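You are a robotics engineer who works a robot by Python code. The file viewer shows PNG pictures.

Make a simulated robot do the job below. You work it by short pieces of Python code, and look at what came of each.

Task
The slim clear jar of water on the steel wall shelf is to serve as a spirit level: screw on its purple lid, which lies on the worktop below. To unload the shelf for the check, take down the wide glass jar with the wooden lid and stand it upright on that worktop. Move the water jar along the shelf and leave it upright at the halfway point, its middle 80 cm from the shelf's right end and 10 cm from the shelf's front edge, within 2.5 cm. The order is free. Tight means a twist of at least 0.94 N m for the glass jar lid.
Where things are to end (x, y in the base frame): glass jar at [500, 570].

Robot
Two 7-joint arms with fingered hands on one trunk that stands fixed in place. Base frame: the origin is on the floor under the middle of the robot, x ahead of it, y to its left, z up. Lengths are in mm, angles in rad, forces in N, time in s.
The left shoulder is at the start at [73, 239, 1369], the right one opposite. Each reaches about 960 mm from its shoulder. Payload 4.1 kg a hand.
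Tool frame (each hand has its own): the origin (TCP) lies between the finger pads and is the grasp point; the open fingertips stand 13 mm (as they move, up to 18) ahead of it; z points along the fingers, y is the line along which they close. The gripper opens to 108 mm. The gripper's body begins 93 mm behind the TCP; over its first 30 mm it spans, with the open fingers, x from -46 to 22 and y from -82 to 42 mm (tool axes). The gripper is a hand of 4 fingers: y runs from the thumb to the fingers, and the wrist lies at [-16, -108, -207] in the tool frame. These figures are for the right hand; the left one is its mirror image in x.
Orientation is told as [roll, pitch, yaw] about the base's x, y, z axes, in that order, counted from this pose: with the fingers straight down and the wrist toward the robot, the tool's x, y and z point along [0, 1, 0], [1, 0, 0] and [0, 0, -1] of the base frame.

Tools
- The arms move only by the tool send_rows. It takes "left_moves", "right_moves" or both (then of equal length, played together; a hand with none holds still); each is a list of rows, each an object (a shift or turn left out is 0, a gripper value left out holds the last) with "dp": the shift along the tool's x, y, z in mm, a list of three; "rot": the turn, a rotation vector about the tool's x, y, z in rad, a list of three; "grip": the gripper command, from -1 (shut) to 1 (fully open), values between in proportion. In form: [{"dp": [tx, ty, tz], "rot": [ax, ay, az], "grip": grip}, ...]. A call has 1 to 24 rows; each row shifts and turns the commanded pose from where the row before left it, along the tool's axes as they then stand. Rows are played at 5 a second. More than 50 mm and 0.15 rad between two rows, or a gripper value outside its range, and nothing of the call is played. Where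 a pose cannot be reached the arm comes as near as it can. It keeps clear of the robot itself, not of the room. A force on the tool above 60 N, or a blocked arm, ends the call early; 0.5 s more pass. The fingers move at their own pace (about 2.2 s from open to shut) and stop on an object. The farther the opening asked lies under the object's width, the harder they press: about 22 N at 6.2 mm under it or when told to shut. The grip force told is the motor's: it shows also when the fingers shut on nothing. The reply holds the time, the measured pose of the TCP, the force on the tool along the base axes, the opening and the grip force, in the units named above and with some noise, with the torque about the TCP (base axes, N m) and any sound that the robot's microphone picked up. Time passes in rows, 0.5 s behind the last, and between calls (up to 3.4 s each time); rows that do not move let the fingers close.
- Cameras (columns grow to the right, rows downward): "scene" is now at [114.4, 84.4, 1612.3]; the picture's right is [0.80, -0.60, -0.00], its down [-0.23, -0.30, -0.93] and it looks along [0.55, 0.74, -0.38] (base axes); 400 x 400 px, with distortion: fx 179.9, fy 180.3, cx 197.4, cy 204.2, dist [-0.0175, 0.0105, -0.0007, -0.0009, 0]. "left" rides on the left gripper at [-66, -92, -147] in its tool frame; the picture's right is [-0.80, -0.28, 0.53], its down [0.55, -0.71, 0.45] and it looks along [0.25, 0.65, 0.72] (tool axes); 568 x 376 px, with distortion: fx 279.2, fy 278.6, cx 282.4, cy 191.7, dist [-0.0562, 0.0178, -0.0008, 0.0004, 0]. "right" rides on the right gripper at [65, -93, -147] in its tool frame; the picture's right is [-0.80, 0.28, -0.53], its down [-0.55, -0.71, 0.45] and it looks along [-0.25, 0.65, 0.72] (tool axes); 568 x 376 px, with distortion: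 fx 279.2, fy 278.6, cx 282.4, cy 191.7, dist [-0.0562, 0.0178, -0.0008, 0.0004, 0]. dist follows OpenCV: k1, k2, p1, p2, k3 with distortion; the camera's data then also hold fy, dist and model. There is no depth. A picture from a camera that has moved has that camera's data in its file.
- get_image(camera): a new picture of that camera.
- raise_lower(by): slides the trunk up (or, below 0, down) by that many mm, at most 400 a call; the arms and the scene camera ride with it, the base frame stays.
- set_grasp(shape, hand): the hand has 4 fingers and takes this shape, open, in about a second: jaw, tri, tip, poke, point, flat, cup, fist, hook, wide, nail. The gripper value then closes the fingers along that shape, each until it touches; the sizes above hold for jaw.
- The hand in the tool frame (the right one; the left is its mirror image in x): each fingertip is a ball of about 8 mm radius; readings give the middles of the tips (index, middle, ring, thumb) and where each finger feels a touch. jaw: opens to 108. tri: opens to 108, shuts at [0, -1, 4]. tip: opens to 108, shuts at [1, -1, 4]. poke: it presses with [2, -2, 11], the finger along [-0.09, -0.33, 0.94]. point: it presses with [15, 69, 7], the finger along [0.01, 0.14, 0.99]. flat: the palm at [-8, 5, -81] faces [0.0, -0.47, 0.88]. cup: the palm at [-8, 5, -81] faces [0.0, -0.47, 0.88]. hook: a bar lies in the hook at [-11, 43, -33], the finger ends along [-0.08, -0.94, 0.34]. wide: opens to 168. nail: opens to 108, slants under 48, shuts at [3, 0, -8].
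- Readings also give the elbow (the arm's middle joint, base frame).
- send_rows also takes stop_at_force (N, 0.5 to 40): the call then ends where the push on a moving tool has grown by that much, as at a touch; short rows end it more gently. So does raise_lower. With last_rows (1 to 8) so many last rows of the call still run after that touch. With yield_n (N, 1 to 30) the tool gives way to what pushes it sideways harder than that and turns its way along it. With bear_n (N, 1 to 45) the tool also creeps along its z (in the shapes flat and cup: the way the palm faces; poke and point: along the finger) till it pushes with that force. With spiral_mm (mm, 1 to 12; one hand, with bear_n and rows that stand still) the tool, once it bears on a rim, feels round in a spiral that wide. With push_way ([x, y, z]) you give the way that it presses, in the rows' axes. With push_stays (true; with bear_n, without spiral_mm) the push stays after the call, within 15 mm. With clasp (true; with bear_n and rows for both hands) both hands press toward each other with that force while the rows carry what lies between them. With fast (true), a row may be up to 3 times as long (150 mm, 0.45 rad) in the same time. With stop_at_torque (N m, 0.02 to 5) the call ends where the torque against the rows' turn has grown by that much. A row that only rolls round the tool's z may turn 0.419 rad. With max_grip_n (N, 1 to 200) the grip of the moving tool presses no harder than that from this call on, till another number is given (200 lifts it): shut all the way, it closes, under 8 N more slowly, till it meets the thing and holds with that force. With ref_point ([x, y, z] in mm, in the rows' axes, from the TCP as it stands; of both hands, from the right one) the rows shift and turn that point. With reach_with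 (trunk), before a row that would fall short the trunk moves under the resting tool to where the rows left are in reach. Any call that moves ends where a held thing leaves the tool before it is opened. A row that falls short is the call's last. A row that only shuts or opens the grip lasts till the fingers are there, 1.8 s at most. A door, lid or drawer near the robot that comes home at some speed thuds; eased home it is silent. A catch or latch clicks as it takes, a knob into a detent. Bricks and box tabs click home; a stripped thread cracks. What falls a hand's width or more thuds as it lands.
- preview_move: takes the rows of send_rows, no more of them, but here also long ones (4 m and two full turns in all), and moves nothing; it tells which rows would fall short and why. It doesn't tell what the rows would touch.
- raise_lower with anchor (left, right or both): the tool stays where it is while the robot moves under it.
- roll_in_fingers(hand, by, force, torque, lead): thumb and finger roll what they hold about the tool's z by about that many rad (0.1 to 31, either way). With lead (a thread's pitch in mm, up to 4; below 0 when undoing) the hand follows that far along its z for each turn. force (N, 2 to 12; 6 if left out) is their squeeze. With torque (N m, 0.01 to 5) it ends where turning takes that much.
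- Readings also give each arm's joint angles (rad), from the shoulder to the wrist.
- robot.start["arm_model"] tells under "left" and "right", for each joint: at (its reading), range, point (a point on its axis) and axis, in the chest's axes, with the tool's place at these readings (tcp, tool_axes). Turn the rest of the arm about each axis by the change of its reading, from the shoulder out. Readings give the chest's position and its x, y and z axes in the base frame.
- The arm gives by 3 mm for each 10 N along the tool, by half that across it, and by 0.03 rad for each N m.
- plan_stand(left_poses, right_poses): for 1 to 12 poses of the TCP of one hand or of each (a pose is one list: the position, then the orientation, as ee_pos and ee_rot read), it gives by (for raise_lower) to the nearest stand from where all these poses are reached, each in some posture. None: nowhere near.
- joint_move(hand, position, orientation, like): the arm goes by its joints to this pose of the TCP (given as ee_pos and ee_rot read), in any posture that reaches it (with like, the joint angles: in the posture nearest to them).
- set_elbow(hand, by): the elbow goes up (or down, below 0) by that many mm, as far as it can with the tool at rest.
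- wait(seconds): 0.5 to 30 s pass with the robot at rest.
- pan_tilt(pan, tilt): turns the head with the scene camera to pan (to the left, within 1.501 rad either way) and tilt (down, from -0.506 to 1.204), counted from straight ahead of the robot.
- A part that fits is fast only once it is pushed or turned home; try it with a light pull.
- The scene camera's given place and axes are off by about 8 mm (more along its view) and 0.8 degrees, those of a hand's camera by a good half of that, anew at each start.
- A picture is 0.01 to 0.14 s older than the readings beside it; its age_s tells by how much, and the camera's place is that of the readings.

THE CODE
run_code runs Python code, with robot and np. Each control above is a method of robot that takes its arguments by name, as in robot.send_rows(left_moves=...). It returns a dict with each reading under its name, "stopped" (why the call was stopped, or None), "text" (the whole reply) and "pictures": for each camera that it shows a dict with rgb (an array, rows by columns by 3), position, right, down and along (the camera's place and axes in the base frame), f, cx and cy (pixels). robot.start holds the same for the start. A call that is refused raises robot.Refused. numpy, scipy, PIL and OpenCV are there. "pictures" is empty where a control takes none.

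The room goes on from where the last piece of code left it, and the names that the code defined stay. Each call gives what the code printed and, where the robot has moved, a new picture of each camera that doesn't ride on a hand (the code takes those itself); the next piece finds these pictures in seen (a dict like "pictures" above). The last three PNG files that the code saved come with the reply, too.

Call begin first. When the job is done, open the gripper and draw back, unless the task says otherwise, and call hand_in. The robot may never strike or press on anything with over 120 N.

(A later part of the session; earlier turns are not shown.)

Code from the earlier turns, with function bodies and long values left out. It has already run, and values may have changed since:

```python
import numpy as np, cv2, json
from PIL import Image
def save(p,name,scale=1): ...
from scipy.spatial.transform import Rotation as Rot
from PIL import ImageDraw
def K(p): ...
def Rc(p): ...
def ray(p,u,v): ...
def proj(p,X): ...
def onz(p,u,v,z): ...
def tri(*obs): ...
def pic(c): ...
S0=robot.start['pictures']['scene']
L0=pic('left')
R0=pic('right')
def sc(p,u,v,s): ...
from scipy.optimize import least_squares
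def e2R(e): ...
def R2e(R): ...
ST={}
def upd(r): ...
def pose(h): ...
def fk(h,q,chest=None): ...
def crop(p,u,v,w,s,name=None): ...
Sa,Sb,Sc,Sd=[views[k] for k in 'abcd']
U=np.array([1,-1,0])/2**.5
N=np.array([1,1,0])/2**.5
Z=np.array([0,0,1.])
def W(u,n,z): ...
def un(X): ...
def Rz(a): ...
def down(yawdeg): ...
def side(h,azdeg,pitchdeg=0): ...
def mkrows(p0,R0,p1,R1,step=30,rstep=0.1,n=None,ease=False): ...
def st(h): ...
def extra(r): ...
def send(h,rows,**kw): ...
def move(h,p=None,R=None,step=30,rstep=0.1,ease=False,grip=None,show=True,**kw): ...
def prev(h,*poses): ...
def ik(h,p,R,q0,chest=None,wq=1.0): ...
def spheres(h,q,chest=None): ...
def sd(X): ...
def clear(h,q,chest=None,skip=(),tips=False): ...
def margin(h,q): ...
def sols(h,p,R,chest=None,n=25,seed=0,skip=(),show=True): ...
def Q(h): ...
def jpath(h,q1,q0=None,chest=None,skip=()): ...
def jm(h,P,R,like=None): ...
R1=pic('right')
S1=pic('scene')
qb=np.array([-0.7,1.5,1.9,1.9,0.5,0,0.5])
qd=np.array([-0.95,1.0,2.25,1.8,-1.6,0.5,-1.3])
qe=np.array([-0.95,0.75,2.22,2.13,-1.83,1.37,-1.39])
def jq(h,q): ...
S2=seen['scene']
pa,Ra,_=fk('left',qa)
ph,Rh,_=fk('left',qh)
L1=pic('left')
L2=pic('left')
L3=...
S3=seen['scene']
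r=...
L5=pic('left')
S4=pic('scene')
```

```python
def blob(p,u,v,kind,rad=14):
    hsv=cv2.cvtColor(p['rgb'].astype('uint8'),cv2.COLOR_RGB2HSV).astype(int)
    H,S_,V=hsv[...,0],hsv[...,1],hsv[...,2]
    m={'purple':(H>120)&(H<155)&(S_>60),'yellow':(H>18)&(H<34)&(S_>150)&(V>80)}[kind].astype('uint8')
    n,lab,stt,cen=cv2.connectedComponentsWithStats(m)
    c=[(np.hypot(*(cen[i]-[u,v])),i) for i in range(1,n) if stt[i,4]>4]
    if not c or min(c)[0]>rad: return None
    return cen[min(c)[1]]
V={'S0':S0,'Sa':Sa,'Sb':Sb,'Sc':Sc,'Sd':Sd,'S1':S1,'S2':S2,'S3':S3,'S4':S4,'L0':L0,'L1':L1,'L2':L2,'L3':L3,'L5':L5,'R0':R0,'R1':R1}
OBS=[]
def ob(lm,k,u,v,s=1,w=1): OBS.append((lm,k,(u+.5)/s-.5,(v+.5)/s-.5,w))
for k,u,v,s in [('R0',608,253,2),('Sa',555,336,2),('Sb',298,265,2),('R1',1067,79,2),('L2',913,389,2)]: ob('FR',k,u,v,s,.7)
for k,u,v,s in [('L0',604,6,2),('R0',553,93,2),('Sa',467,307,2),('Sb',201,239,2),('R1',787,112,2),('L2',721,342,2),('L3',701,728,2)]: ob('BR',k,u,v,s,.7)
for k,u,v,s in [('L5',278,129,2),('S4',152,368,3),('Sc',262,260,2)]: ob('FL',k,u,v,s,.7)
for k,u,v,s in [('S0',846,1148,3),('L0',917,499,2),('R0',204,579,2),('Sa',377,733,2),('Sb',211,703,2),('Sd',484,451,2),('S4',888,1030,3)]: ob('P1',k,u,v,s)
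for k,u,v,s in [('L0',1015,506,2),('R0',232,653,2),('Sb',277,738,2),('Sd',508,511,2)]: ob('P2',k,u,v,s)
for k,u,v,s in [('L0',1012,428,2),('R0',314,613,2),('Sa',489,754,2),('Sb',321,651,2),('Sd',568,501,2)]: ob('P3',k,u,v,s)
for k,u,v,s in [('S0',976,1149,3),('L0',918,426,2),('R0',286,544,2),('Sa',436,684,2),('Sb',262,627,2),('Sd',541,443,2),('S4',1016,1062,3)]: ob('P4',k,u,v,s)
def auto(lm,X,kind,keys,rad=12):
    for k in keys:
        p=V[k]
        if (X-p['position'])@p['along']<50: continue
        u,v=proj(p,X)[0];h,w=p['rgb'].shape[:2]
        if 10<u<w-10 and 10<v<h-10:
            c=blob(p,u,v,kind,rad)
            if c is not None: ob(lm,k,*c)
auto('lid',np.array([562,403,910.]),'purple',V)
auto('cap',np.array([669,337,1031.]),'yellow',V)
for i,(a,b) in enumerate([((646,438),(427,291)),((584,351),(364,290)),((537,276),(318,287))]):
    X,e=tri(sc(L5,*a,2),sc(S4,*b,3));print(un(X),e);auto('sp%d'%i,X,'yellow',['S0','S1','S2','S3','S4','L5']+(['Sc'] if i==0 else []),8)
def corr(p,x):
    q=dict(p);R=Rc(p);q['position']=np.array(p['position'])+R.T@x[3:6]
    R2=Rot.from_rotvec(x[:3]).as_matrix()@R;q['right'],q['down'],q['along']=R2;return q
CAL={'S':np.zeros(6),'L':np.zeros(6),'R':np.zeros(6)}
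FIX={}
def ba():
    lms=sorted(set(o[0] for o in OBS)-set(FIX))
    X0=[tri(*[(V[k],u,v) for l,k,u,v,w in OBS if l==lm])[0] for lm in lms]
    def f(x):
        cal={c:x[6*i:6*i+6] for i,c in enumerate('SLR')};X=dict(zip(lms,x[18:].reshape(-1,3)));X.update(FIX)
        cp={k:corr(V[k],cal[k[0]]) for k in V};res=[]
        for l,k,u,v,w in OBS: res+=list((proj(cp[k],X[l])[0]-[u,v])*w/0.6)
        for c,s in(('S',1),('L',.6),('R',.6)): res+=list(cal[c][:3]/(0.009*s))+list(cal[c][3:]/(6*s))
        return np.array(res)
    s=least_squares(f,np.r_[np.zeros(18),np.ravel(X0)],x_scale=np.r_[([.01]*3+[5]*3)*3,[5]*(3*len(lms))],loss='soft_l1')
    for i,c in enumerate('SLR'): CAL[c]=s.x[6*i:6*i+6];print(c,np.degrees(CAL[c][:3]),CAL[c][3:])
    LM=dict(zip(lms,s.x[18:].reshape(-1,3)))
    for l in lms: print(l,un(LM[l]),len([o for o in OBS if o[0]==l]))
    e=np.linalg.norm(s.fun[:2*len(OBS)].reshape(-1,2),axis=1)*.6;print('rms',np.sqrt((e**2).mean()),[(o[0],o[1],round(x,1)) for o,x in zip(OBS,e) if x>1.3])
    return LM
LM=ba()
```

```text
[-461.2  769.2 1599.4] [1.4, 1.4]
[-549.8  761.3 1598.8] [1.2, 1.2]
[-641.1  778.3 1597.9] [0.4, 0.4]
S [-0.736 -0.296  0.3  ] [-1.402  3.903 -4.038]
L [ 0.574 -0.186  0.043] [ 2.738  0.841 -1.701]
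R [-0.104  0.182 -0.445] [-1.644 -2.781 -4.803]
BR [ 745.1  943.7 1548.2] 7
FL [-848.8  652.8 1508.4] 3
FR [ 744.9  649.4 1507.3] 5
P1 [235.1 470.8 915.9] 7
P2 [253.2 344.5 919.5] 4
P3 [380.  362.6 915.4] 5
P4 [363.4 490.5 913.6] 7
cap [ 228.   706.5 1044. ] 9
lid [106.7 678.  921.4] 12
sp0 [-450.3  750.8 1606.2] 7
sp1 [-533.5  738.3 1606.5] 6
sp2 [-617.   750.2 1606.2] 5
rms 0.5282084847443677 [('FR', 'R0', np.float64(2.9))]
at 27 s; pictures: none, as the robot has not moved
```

```python
def C(p,c=None):
    if c is None: c='S' if p['rgb'].shape[0]==400 else None
    return corr(p,CAL[c])
def CV(k): return corr(V[k],CAL[k[0]])
def fitcyl(pts,x0):
    rs=[ray(*q) for q in pts]
    def f(x):
        c=W(x[0],x[1],0)[:2];out=[]
        for o,d in rs:
            dd=d[:2]/np.linalg.norm(d[:2]);w=c-o[:2];out.append(abs(dd[0]*w[1]-dd[1]*w[0])-x[2])
        return out
    s=least_squares(f,x0);print(s.x,s.fun);return s.x
def circ(u,n,z,r,k=48):
    a=np.linspace(0,2*np.pi,k+1);return W(u,n,z)+np.c_[r*np.cos(a),r*np.sin(a),0*a]
def view(p,X,half=60,s=6,curves=(),pts=()):
    u,v=np.round(proj(p,X)[0]).astype(int)
    im=Image.fromarray(p['rgb']).crop((u-half,v-half,u+half,v+half)).resize((2*half*s,2*half*s),Image.BICUBIC)
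    d=ImageDraw.Draw(im)
    for i,c in enumerate(curves):
        q=(proj(p,c)-[u-half,v-half]+.5)*s
        for a in q: d.ellipse([a[0]-1,a[1]-1,a[0]+1,a[1]+1],fill=['red','lime','cyan','yellow'][i%4])
    for c in pts:
        a=(proj(p,c)[0]-[u-half,v-half]+.5)*s;d.line([a[0]-6,a[1],a[0]+6,a[1]],fill='red');d.line([a[0],a[1]-6,a[0],a[1]+6],fill='red')
    return im
def cat(ims,name):
    w=sum(i.width for i in ims);h=max(i.height for i in ims);o=Image.new('RGB',(w,h));x=0
    for i in ims: o.paste(i,(x,0));x+=i.width
    o.save(name)
wj=fitcyl([sc(CV('S4'),514,260,3),sc(CV('S4'),601,260,3),sc(CV('S4'),521,350,3),sc(CV('S4'),598,350,3),sc(CV('L5'),780,533,2),sc(CV('L5'),690,589,2),sc(CV('L5'),860,659,2),sc(CV('L5'),760,706,2),sc(CV('S0'),359,370,3),sc(CV('S0'),447,370,3)],[-278,770,50])
print('lid top',un(tri(sc(CV('S4'),555,199,3),sc(CV('L5'),879,564,2))[0]))
ww=fitcyl([sc(CV('S4'),862,290,3),sc(CV('S4'),948,290,3),sc(CV('S4'),842,380,3),sc(CV('S4'),920,380,3),sc(CV('R1'),350,590,2),sc(CV('R1'),440,643,2),sc(CV('R1'),300,669,2),sc(CV('R1'),390,712,2),sc(CV('S0'),682,400,3),sc(CV('S0'),749,400,3),sc(CV('Sa'),147,280,2),sc(CV('Sa'),203,280,2)],[60,720,35])
cw=[circ(*wj[:2],1508,wj[2]),circ(*wj[:2],1695,wj[2]+3)]
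cat([view(CV('L5'),W(*wj[:2],1600),85,5,cw),view(CV('S4'),W(*wj[:2],1600),42,10,cw)],'a.png')
cw=[circ(*ww[:2],1508,ww[2]),circ(*ww[:2],1695,ww[2]-2)]
cat([view(CV('R1'),W(*ww[:2],1600),70,6,cw),view(CV('S4'),W(*ww[:2],1600),46,9,cw)],'b.png')
```

```text
[-290.222  776.946   47.518] [ 0.727  0.648 -0.915 -1.709  1.24  -1.273  0.096 -0.106  0.22   1.073]
lid top [-289.5  771.9 1691.2]
[ 60.074 716.292  32.271] [ 1.355 -0.051 -0.116  0.456 -0.059 -1.207 -0.222 -0.876 -0.073  0.107 -0.099  0.785]
at 27 s; pictures: a.png, b.png
```

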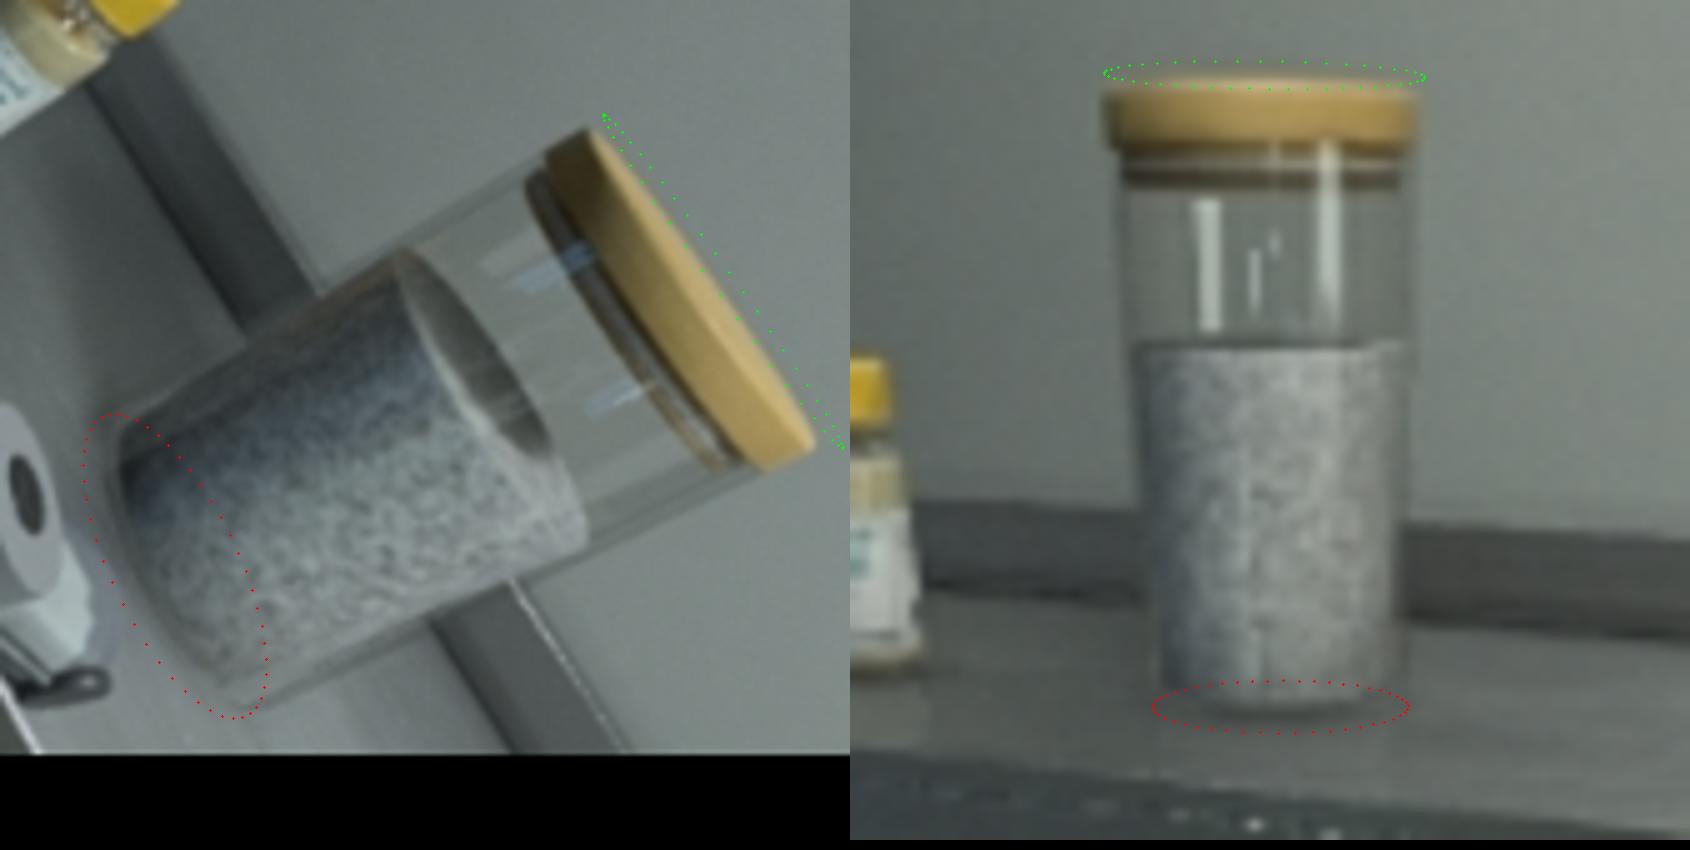

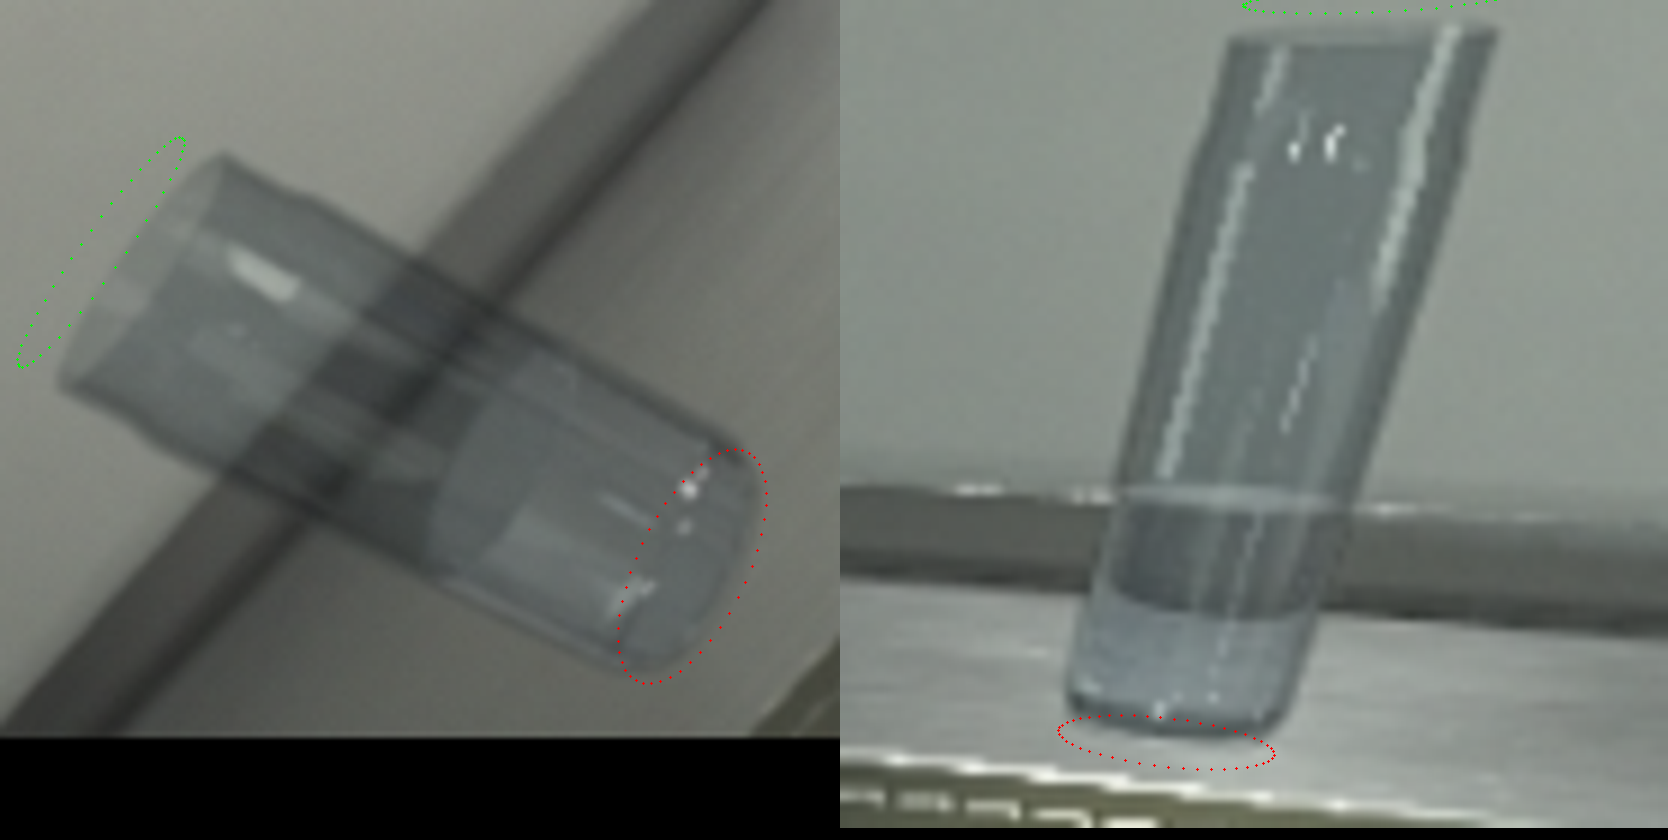

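```python
def topview(p,z=912,u0=-900,u1=500,n0=250,n1=950,res=1.5):
    uu,nn=np.meshgrid(np.arange(u0,u1,res),np.arange(n1,n0,-res))
    X=uu[...,None]*U+nn[...,None]*N+z*Z
    c=(X.reshape(-1,3)-p['position'])@Rc(p).T;ok=(c[:,2]>10)&(np.hypot(c[:,0],c[:,1])<1.7*c[:,2])
    q=proj(p,X.reshape(-1,3));q[~ok]=-10;q=q.reshape(*uu.shape,2).astype('float32')
    im=Image.fromarray(cv2.remap(p['rgb'],q[...,0],q[...,1],cv2.INTER_CUBIC));d=ImageDraw.Draw(im)
    for u in range(int(np.ceil(u0/100))*100,u1,100):
        for n in range(int(np.ceil(n0/100))*100,n1,100):
            x,y=(u-u0)/res,(n1-n)/res;d.ellipse([x-1.5,y-1.5,x+1.5,y+1.5],fill='red')
            if u%200==0 and n%200==0: d.text((x+3,y),f'{u},{n}',fill='yellow')
    return im
a=topview(CV('S4'));b=topview(CV('L0'));c=topview(CV('S3'))
Image.fromarray(np.vstack([a,b,c])).save('t.png')
BOX={'shelf':([-850,648,1465],[747,945,1513]),'top':([-1000,330,0],[920,945,914]),'wall':([-3000,940,0],[3000,1200,3000])}
CYL={'water':(60,716,1510,1690,34),'wide':(-290,775,1510,1692,51),'plates':(447,787,1500,1550,125),'spice':(-450,751,1510,1615,24),'spice1':(-533,738,1510,1615,24)}
q=Q('left')
for P,az in [(W(-350,600,1610),25),(W(-320,690,1605),25),(W(-290,775,1605),25),(W(-290,775,1605),20),(W(-380,560,1630),25)]:
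    q,e=ik('left',P,side('left',az,5),q,wq=3);print(un(P),az,q.round(2),round(e,1),un(fk('left',q)[2][3]),clear('left',q,None,('wide',)))
```

```text
[-350.  600. 1610.] 25 [-0.98  0.97  2.04  2.29 -2.16  1.47 -1.01] 0.0 [-509.3  236.9 1372. ] (122, 'hand', 'shelf')
[-320.  690. 1605.] 25 [-0.97  1.15  1.82  2.19 -2.37  1.41 -0.88] 0.0 [-502.5  298.9 1405.4] (58, 'hand', 'shelf')
[-290.  775. 1605.] 25 [-0.96  1.33  1.64  2.03 -2.51  1.34 -0.76] 0.0 [-483.7  356.3 1443.7] (47, 'hand', 'shelf')
[-290.  775. 1605.] 20 [-0.95  1.29  1.64  1.99 -2.43  1.23 -0.84] 0.0 [-488.   346.3 1433.3] (47, 'hand', 'shelf')
[-380.  560. 1630.] 25 [-1.05  0.88  2.17  2.23 -2.02  1.42 -1.1 ] 0.0 [-511.3  193.8 1374.4] (167, 'hand', 'shelf')
at 27 s; pictures: t.png
```

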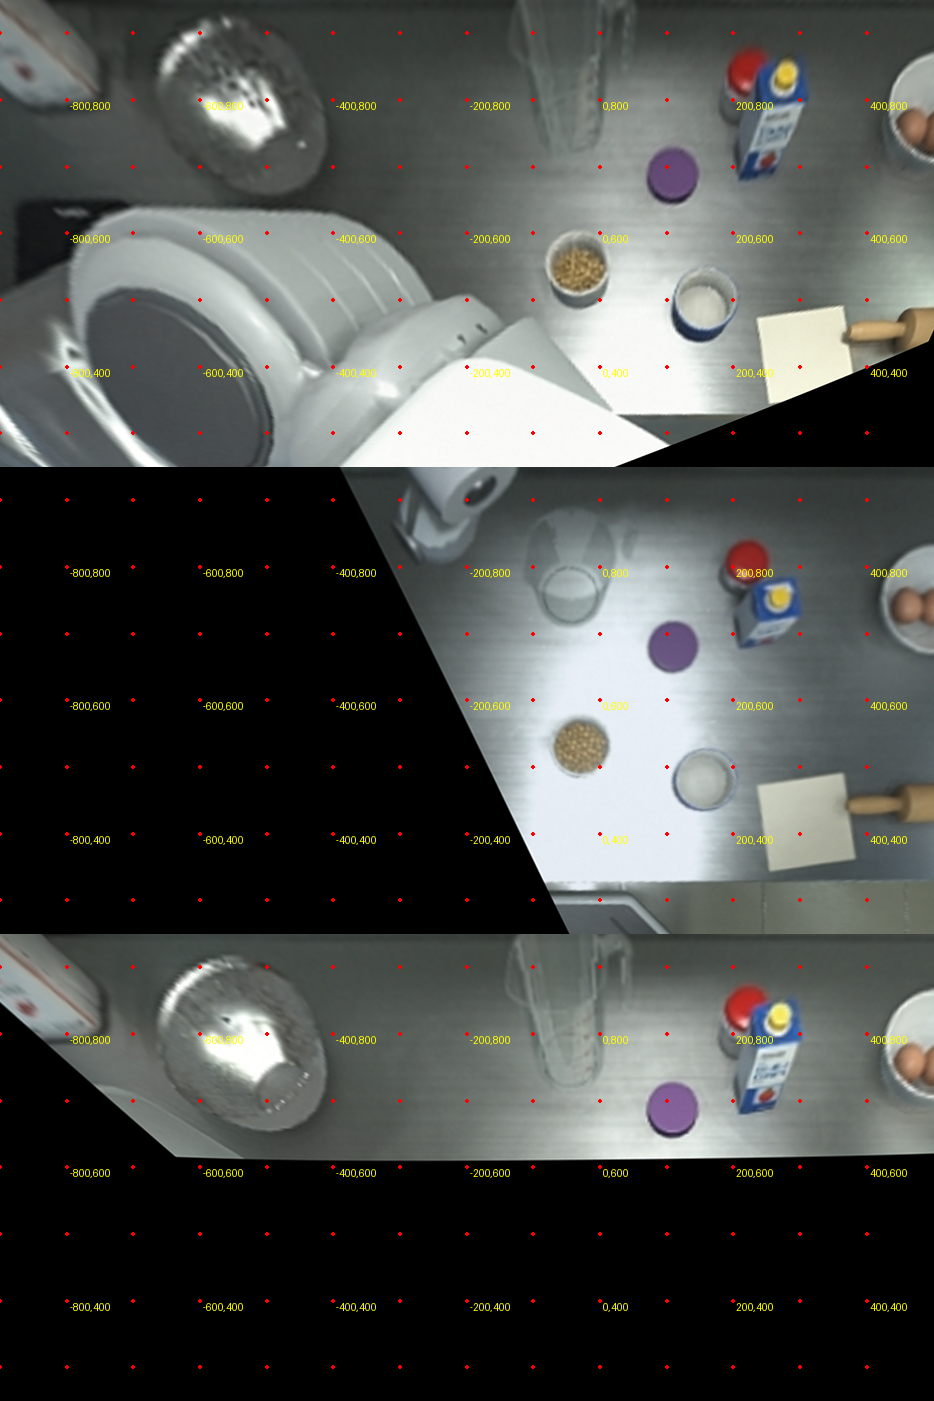

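```python
pR,RR=pose('right')
tgt=(W(200,450,1680),side('right',135,45))
r=prev('right',tgt)
if 'every row' in r['text']:
    move('right',*tgt);R2=pic('right');save(R2,'r.png',2);topview(corr(R2,CAL['R'])).save('t.png')
```

```text
every row is in reach
right fingertips at the last pose, as now bent (base frame): [[495.0, 225.0, 1684.0], [505.0, 216.0, 1670.0], [516.0, 205.0, 1660.0], [417.0, 130.0, 1674.0]]
  >> right joints allow a turn about the tool's z of: [1.571, -0.524]
right t 30.1 unz [ 199.   448.9 1680.4] rot [0.791, 0.001, 0.78] F [-0.1, 0.4, 0.4] T [0.01, 0.02, 0.01] w 107.6 gf 0.0 q [2.005, 0.686, -1.093, 1.29, -0.812, 1.072, -2.468] elb [ 501.7   87.3 1649.7] chest z 1423.4
at 30 s; pictures: scene, r.png, t.png
```

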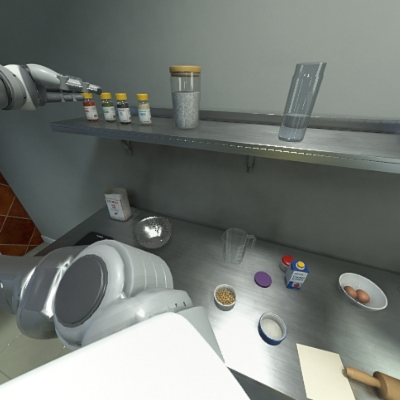

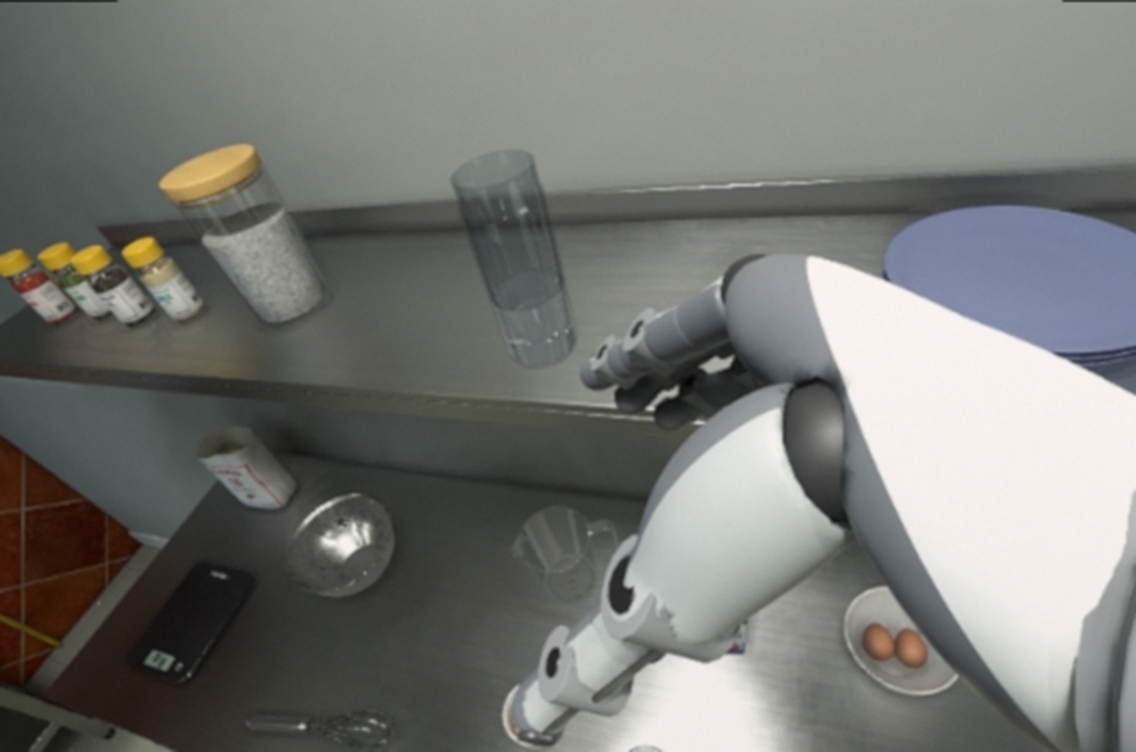

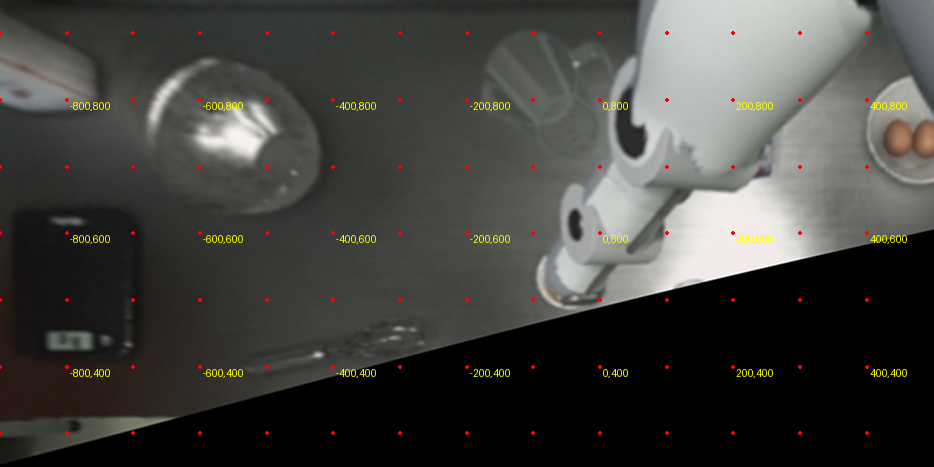

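```python
V['R2']=R2
for i in range(3): auto('sp%d'%i,LM['sp%d'%i],'yellow',['R2'],7)
LM=ba()
pw=[sc(CV('S4'),514,260,3),sc(CV('S4'),601,260,3),sc(CV('S4'),521,350,3),sc(CV('S4'),599,350,3),sc(CV('L5'),780,532,2),sc(CV('L5'),690,588,2),sc(CV('L5'),860,659,2),sc(CV('L5'),760,706,2),sc(CV('S0'),359,370,3),sc(CV('S0'),447,370,3),sc(CV('R2'),194,229,2),sc(CV('R2'),276,190,2)]
wj=fitcyl(pw,[-278,770,50])
print('lid top',un(tri(sc(CV('S4'),555,200,3),sc(CV('L5'),879,564,2),sc(CV('R2'),208,165,2))[0]))
upd(robot.set_grasp(shape='wide',hand='left'));print(ST['left_gripper_width'],ST['left_fingertips'])
def grip(h,g,n=1,**kw):
    r=send(h,[{'grip':g}]*n,**kw);print('w',ST[h+'_gripper_width'],'gf',ST[h+'_grip_force'],'tips',ST[h+'_fingertips'],'F',ST[h+'_wrist_force']);return r
grip('left',0.6)
RW=side('left',25,15)
r=prev('left',(W(-345,615,1630),RW),(W(-290,775,1620),RW),(W(-290,775,1645),RW),(W(-380,540,1645),RW))
```

```text
S [-0.753 -0.294  0.277] [-1.095  2.881 -5.255]
L [ 0.602 -0.22   0.057] [ 3.875  0.289 -1.972]
R [-0.043  0.124 -0.406] [-2.85  -2.477 -4.908]
BR [ 741.3  939.5 1549.8] 7
FL [-845.6  651.4 1510.9] 3
FR [ 741.3  647.2 1509.5] 5
P1 [234.2 468.6 921.1] 7
P2 [252.3 342.9 925. ] 4
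P3 [378.5 361.  920.2] 5
P4 [361.8 488.2 918.6] 7
cap [ 227.3  703.1 1048.3] 9
lid [106.5 674.6 926.6] 12
sp0 [-449.8  750.6 1607.7] 8
sp1 [-531.9  735.6 1608.8] 7
sp2 [-615.2  748.1 1608.1] 5
rms 0.8767577736453016 [('FR', 'R0', np.float64(2.7)), ('sp1', 'R2', np.float64(6.2))]
[-289.888  777.195   47.634] [ 0.622  0.592 -0.992 -0.596  1.53  -0.973  0.191  0.011  0.403  0.778 -0.58  -0.986]
lid top [-288.6  774.6 1691.1]
164.8 [[-8.7, 88.9, -16.9], [10.5, 90.6, -16.6], [27.6, 90.0, -21.2], [9.9, -90.4, -14.3]]
  >> left_mean force: [0.24, 0.07, -0.23]
  >> right_mean force: [0.13, -0.11, -0.03]
  >> left joints allow a turn about the tool's z of: [1.222, -1.222]
w 134.4 gf 0.2 tips [[-8.4, 74.7, -3.2], [10.1, 75.2, -3.7], [27.3, 74.2, -8.4], [9.7, -73.5, -4.4]] F [-0.1, 0.5, 0.1]
every row is in reach
left fingertips at the last pose, as now bent (base frame): [[80.0, 717.0, 1654.0], [75.0, 715.0, 1636.0], [67.0, 712.0, 1619.0], [138.0, 580.0, 1637.0]]
at 33 s; pictures: scene
```

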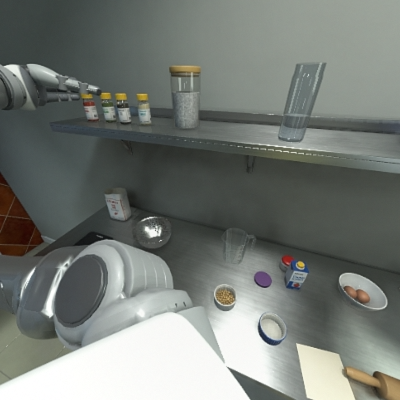

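```python
OBS=[o for o in OBS if not(o[0]=='sp1' and o[1]=='R2')]
WJ=W(-289.5,776,1618);dW=np.array([np.cos(np.radians(25)),np.sin(np.radians(25)),0])
move('left',WJ-170*dW+10*Z,RW);print(clear('left',Q('left'),None,('wide',)))
L6=pic('left')
move('left',WJ-90*dW,RW,step=20);print(clear('left',Q('left'),None,('wide',)))
L7=pic('left');save(L7,'l.png',2);R3=pic('right');save(R3,'r.png',2)
cw=[circ(*wj[:2],1512,wj[2]),circ(*wj[:2],1690,wj[2]+2)]
cat([view(corr(L6,CAL['L']),W(*wj[:2],1600),110,4,cw),view(corr(L7,CAL['L']),W(*wj[:2],1600),110,4,cw)],'a.png')
```

```text
>> left joints allow a turn about the tool's z of: [1.222, -1.047]
left t 34.1 unz [-349.5  616.7 1627.5] rot [-1.312, 0.007, 2.011] F [0.7, 0.7, -0.3] T [-0.05, 0.01, 0.01] w 134.1 gf 0.1 q [-0.92, 1.161, 2.112, 2.149, -2.143, 1.731, -1.192] elb [-501.2  303.5 1399.8] chest z 1421.6
(134, 'hand', 'shelf')
  >> left joints allow a turn about the tool's z of: [1.222, -4.712]
left t 35.7 unz [-319.   690.2 1619.7] rot [-1.309, -0.007, 2.008] F [-0.1, -0.2, 0.1] T [-0.02, -0.03, 0.02] w 134.1 gf 0.0 q [-0.852, 1.262, 1.881, 2.096, -2.297, 1.655, -1.119] elb [-490.2  344.5 1415.3] chest z 1425.8
(87, 'hand', 'shelf')
at 36 s; pictures: scene, l.png, r.png, a.png
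```

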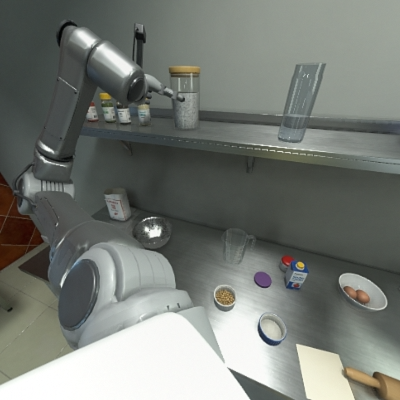

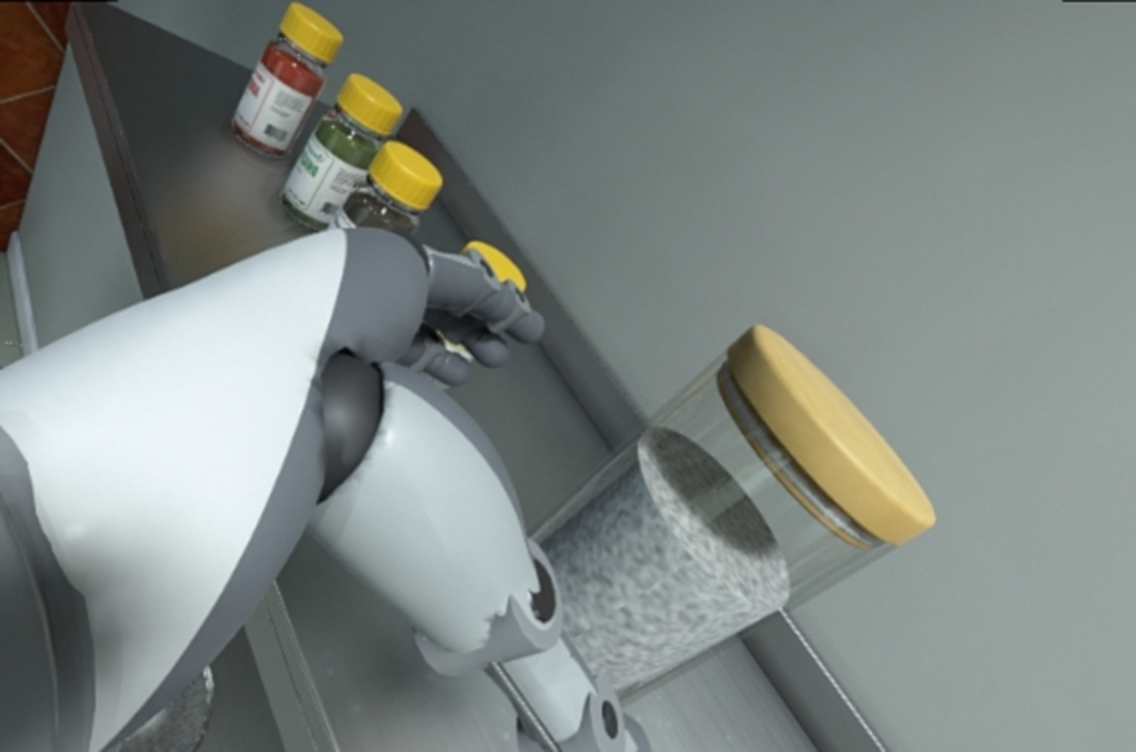

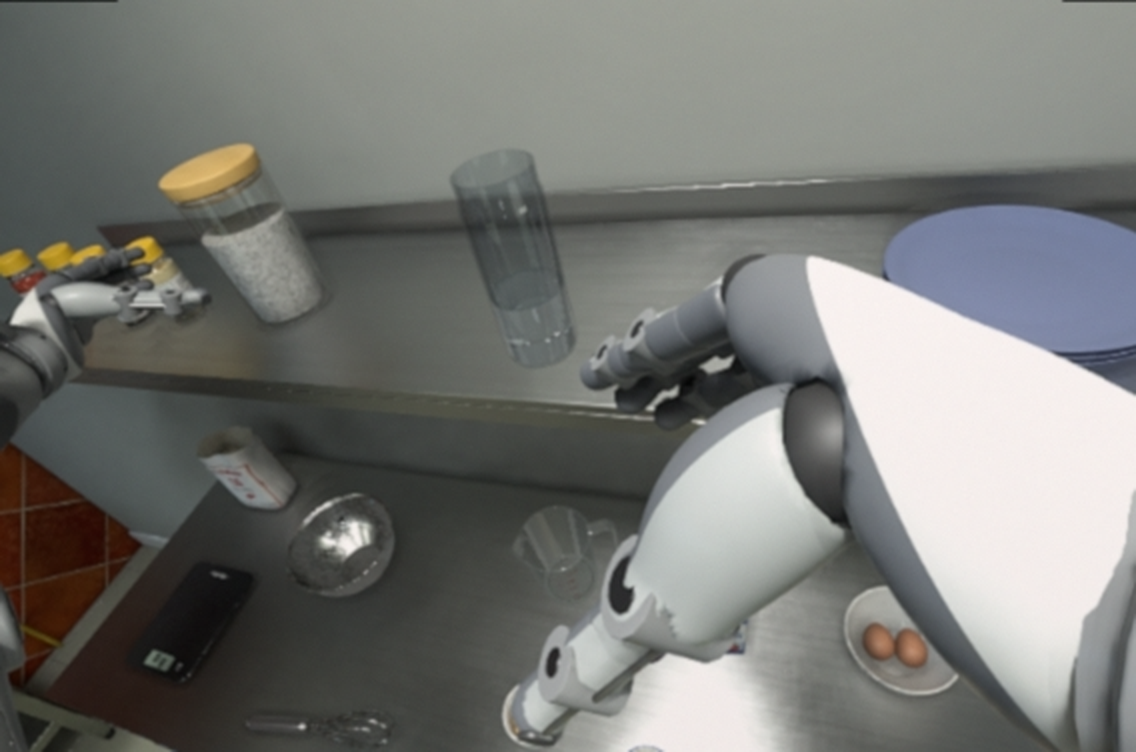

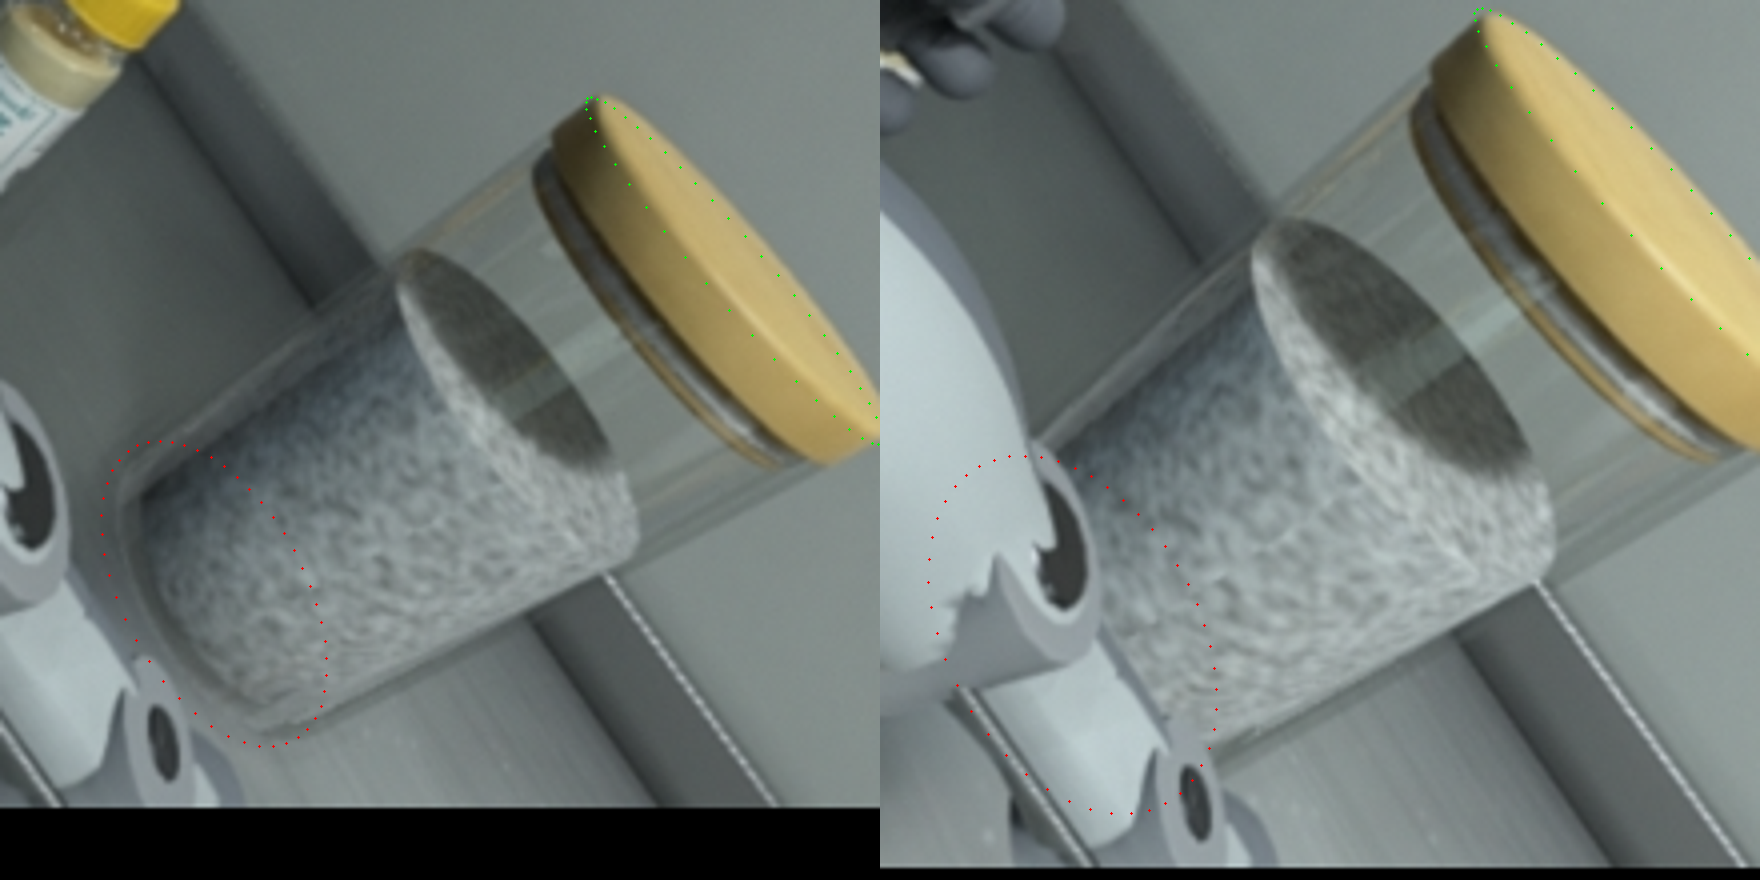

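```python
move('left',WJ+7*dW-2*Z,RW,step=12,stop_at_force=4);print(clear('left',Q('left'),None,('wide',)))
L8=pic('left');save(L8,'l.png',2);R3=pic('right');view(corr(R3,CAL['R']),WJ,80,6).save('r.png')
```

```text
>> left joints allow a turn about the tool's z of: [1.396, -4.712]
left t 40.1 unz [-285.1  782.9 1615.9] rot [-1.313, -0.001, 2.008] F [-0.2, 0.8, 0.3] T [0.03, 0.02, 0.02] w 134.1 gf 0.1 q [-0.838, 1.412, 1.662, 1.927, -2.416, 1.518, -1.005] elb [-466.2  391.8 1447.4] chest z 1425.3
(75, 'hand', 'shelf')
at 40 s; pictures: scene, l.png, r.png
```

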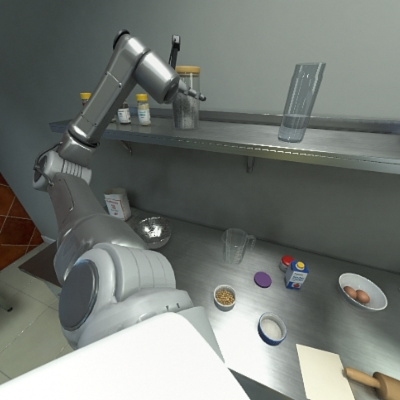

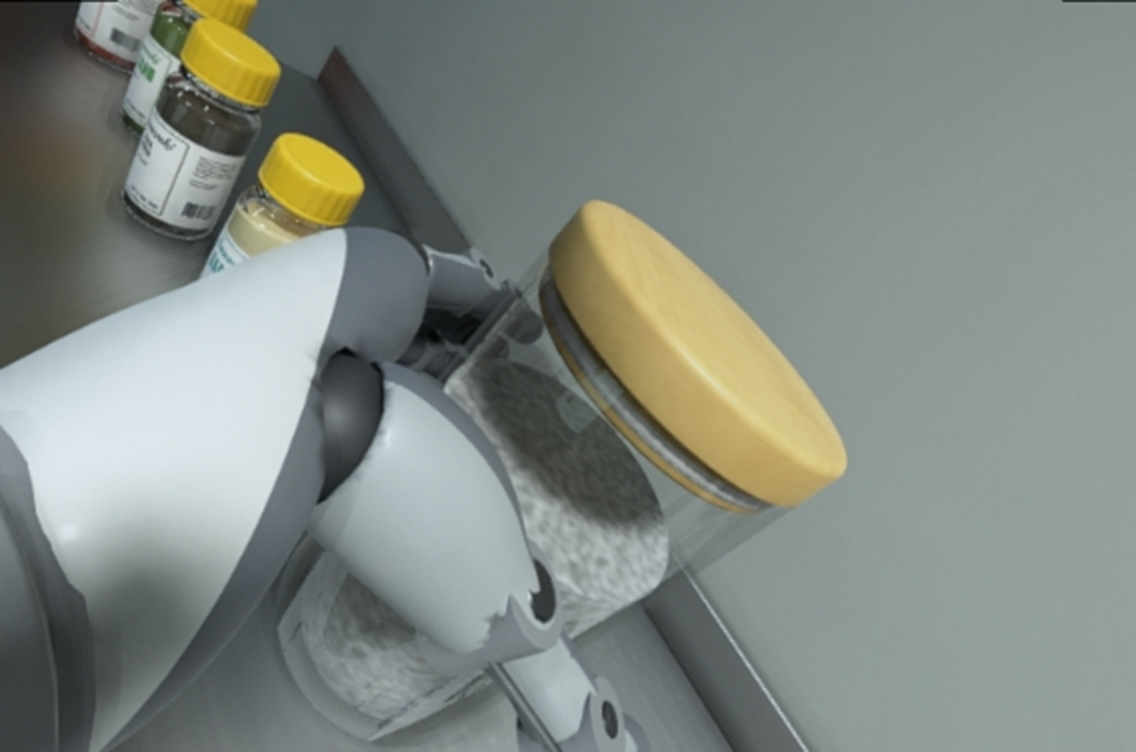

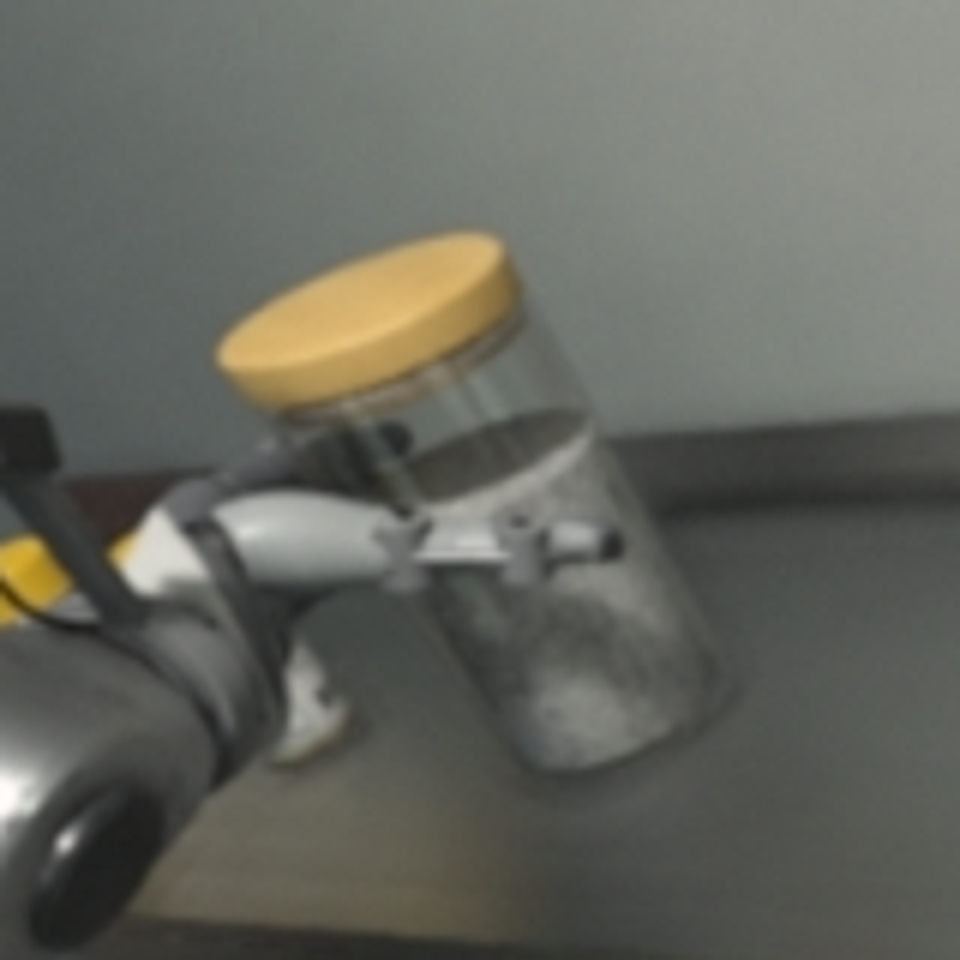

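```python
r=send('left',[{'grip':g} for g in (0.4,0.3,0.22,0.16,0.1,0.0,-1,-1,-1)])
st('left');print(ST['left_fingertips'])
L9=pic('left');save(L9,'l.png',2)
```

```text
>> left_mean force: [-1.11, 0.73, 0.3]
  >> left_touch: [[-10.5, 49.5, -20.0], [9.6, 50.8, 5.0], [26.5, 48.7, 1.6], [5.1, -48.9, -10.2]]
  >> right_mean force: [0.08, -0.03, 0.06]
  >> left joints allow a turn about the tool's z of: [1.396, -4.712]
left t 43.8 unz [-285.7  782.8 1615.4] rot [-1.314, 0.002, 2.01] F [-0.5, 0.8, 0.5] T [-0.02, -0.08, 0.04] w 95.3 gf 21.7 q [-0.838, 1.412, 1.66, 1.927, -2.416, 1.518, -1.004] elb [-466.2  391.8 1447.4] chest z 1425.3
[[-8.5, 55.8, 3.4], [10.0, 55.3, 5.2], [26.6, 54.7, 1.1], [6.0, -53.8, 3.4]]
at 44 s; pictures: scene, l.png
```

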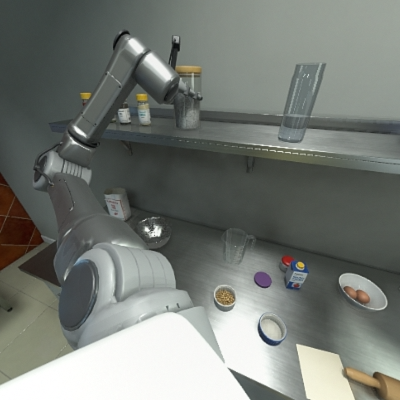

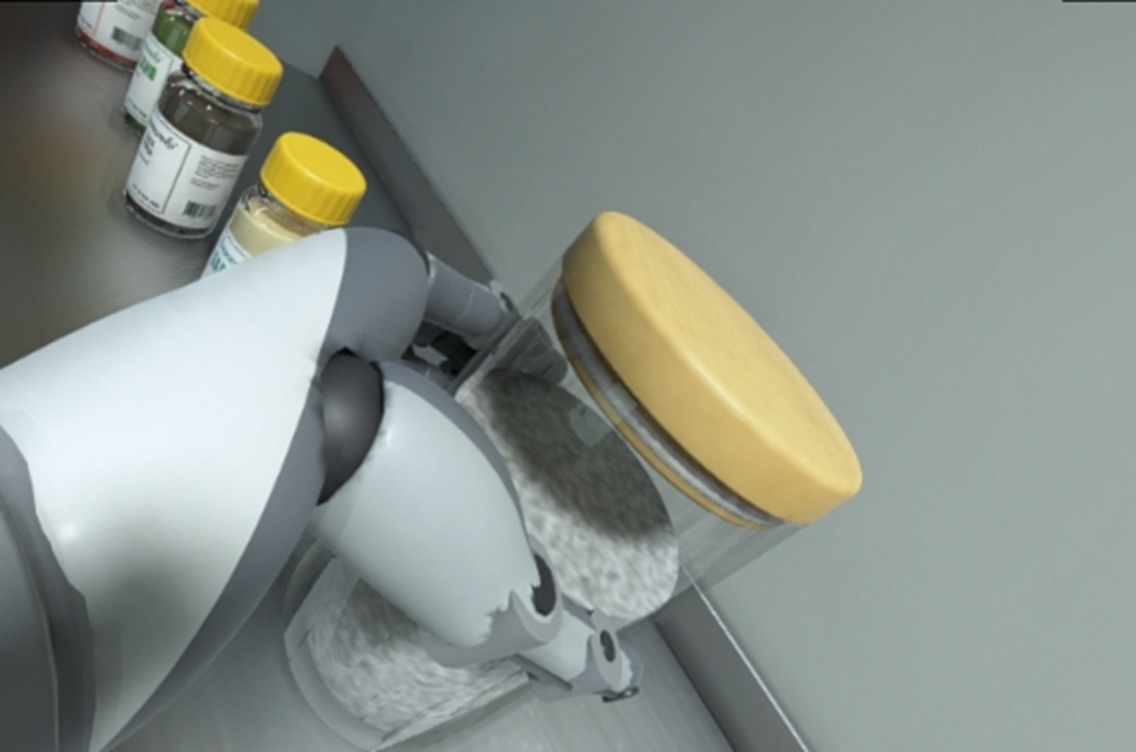

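```python
PG,RG=pose('left')
move('left',PG+22*Z,RG,step=4)
r=upd(robot.wait(seconds=1));extra(r);st('left')
L10=pic('left');save(L10,'l.png',2);R3=pic('right');view(corr(R3,CAL['R']),WJ,80,6).save('r.png')
```

```text
>> left_touch: [[-9.3, 48.7, -19.2], [10.3, 50.0, 5.2], [27.8, 49.7, 1.2], [5.3, -48.9, -10.0]]
  >> left joints allow a turn about the tool's z of: [1.396, -4.712]
left t 46.2 unz [-285.8  783.5 1636.1] rot [-1.31, 0.0, 2.007] F [0.1, 0.2, -11.1] T [0.04, -0.02, 0.02] w 94.3 gf 22.4 q [-0.831, 1.452, 1.702, 1.885, -2.403, 1.546, -1.044] elb [-457.9  399.2 1458.3] chest z 1425.3
  >> left_mean force: [-0.1, 0.23, -10.44]
  >> left_touch: [[-9.5, 48.6, -18.4], [10.3, 50.0, 5.1], [27.1, 48.8, 1.0], [5.3, -48.6, -10.4]]
  >> right_mean force: [0.0, 0.07, -0.27]
left t 47.2 unz [-285.9  783.  1636.5] rot [-1.31, 0.0, 2.007] F [0.2, 0.4, -10.5] T [0.02, -0.04, -0.01] w 94.3 gf 21.8 q [-0.831, 1.452, 1.703, 1.885, -2.403, 1.548, -1.044] elb [-457.9  399.2 1458.3] chest z 1425.3
at 47 s; pictures: scene, l.png, r.png
```

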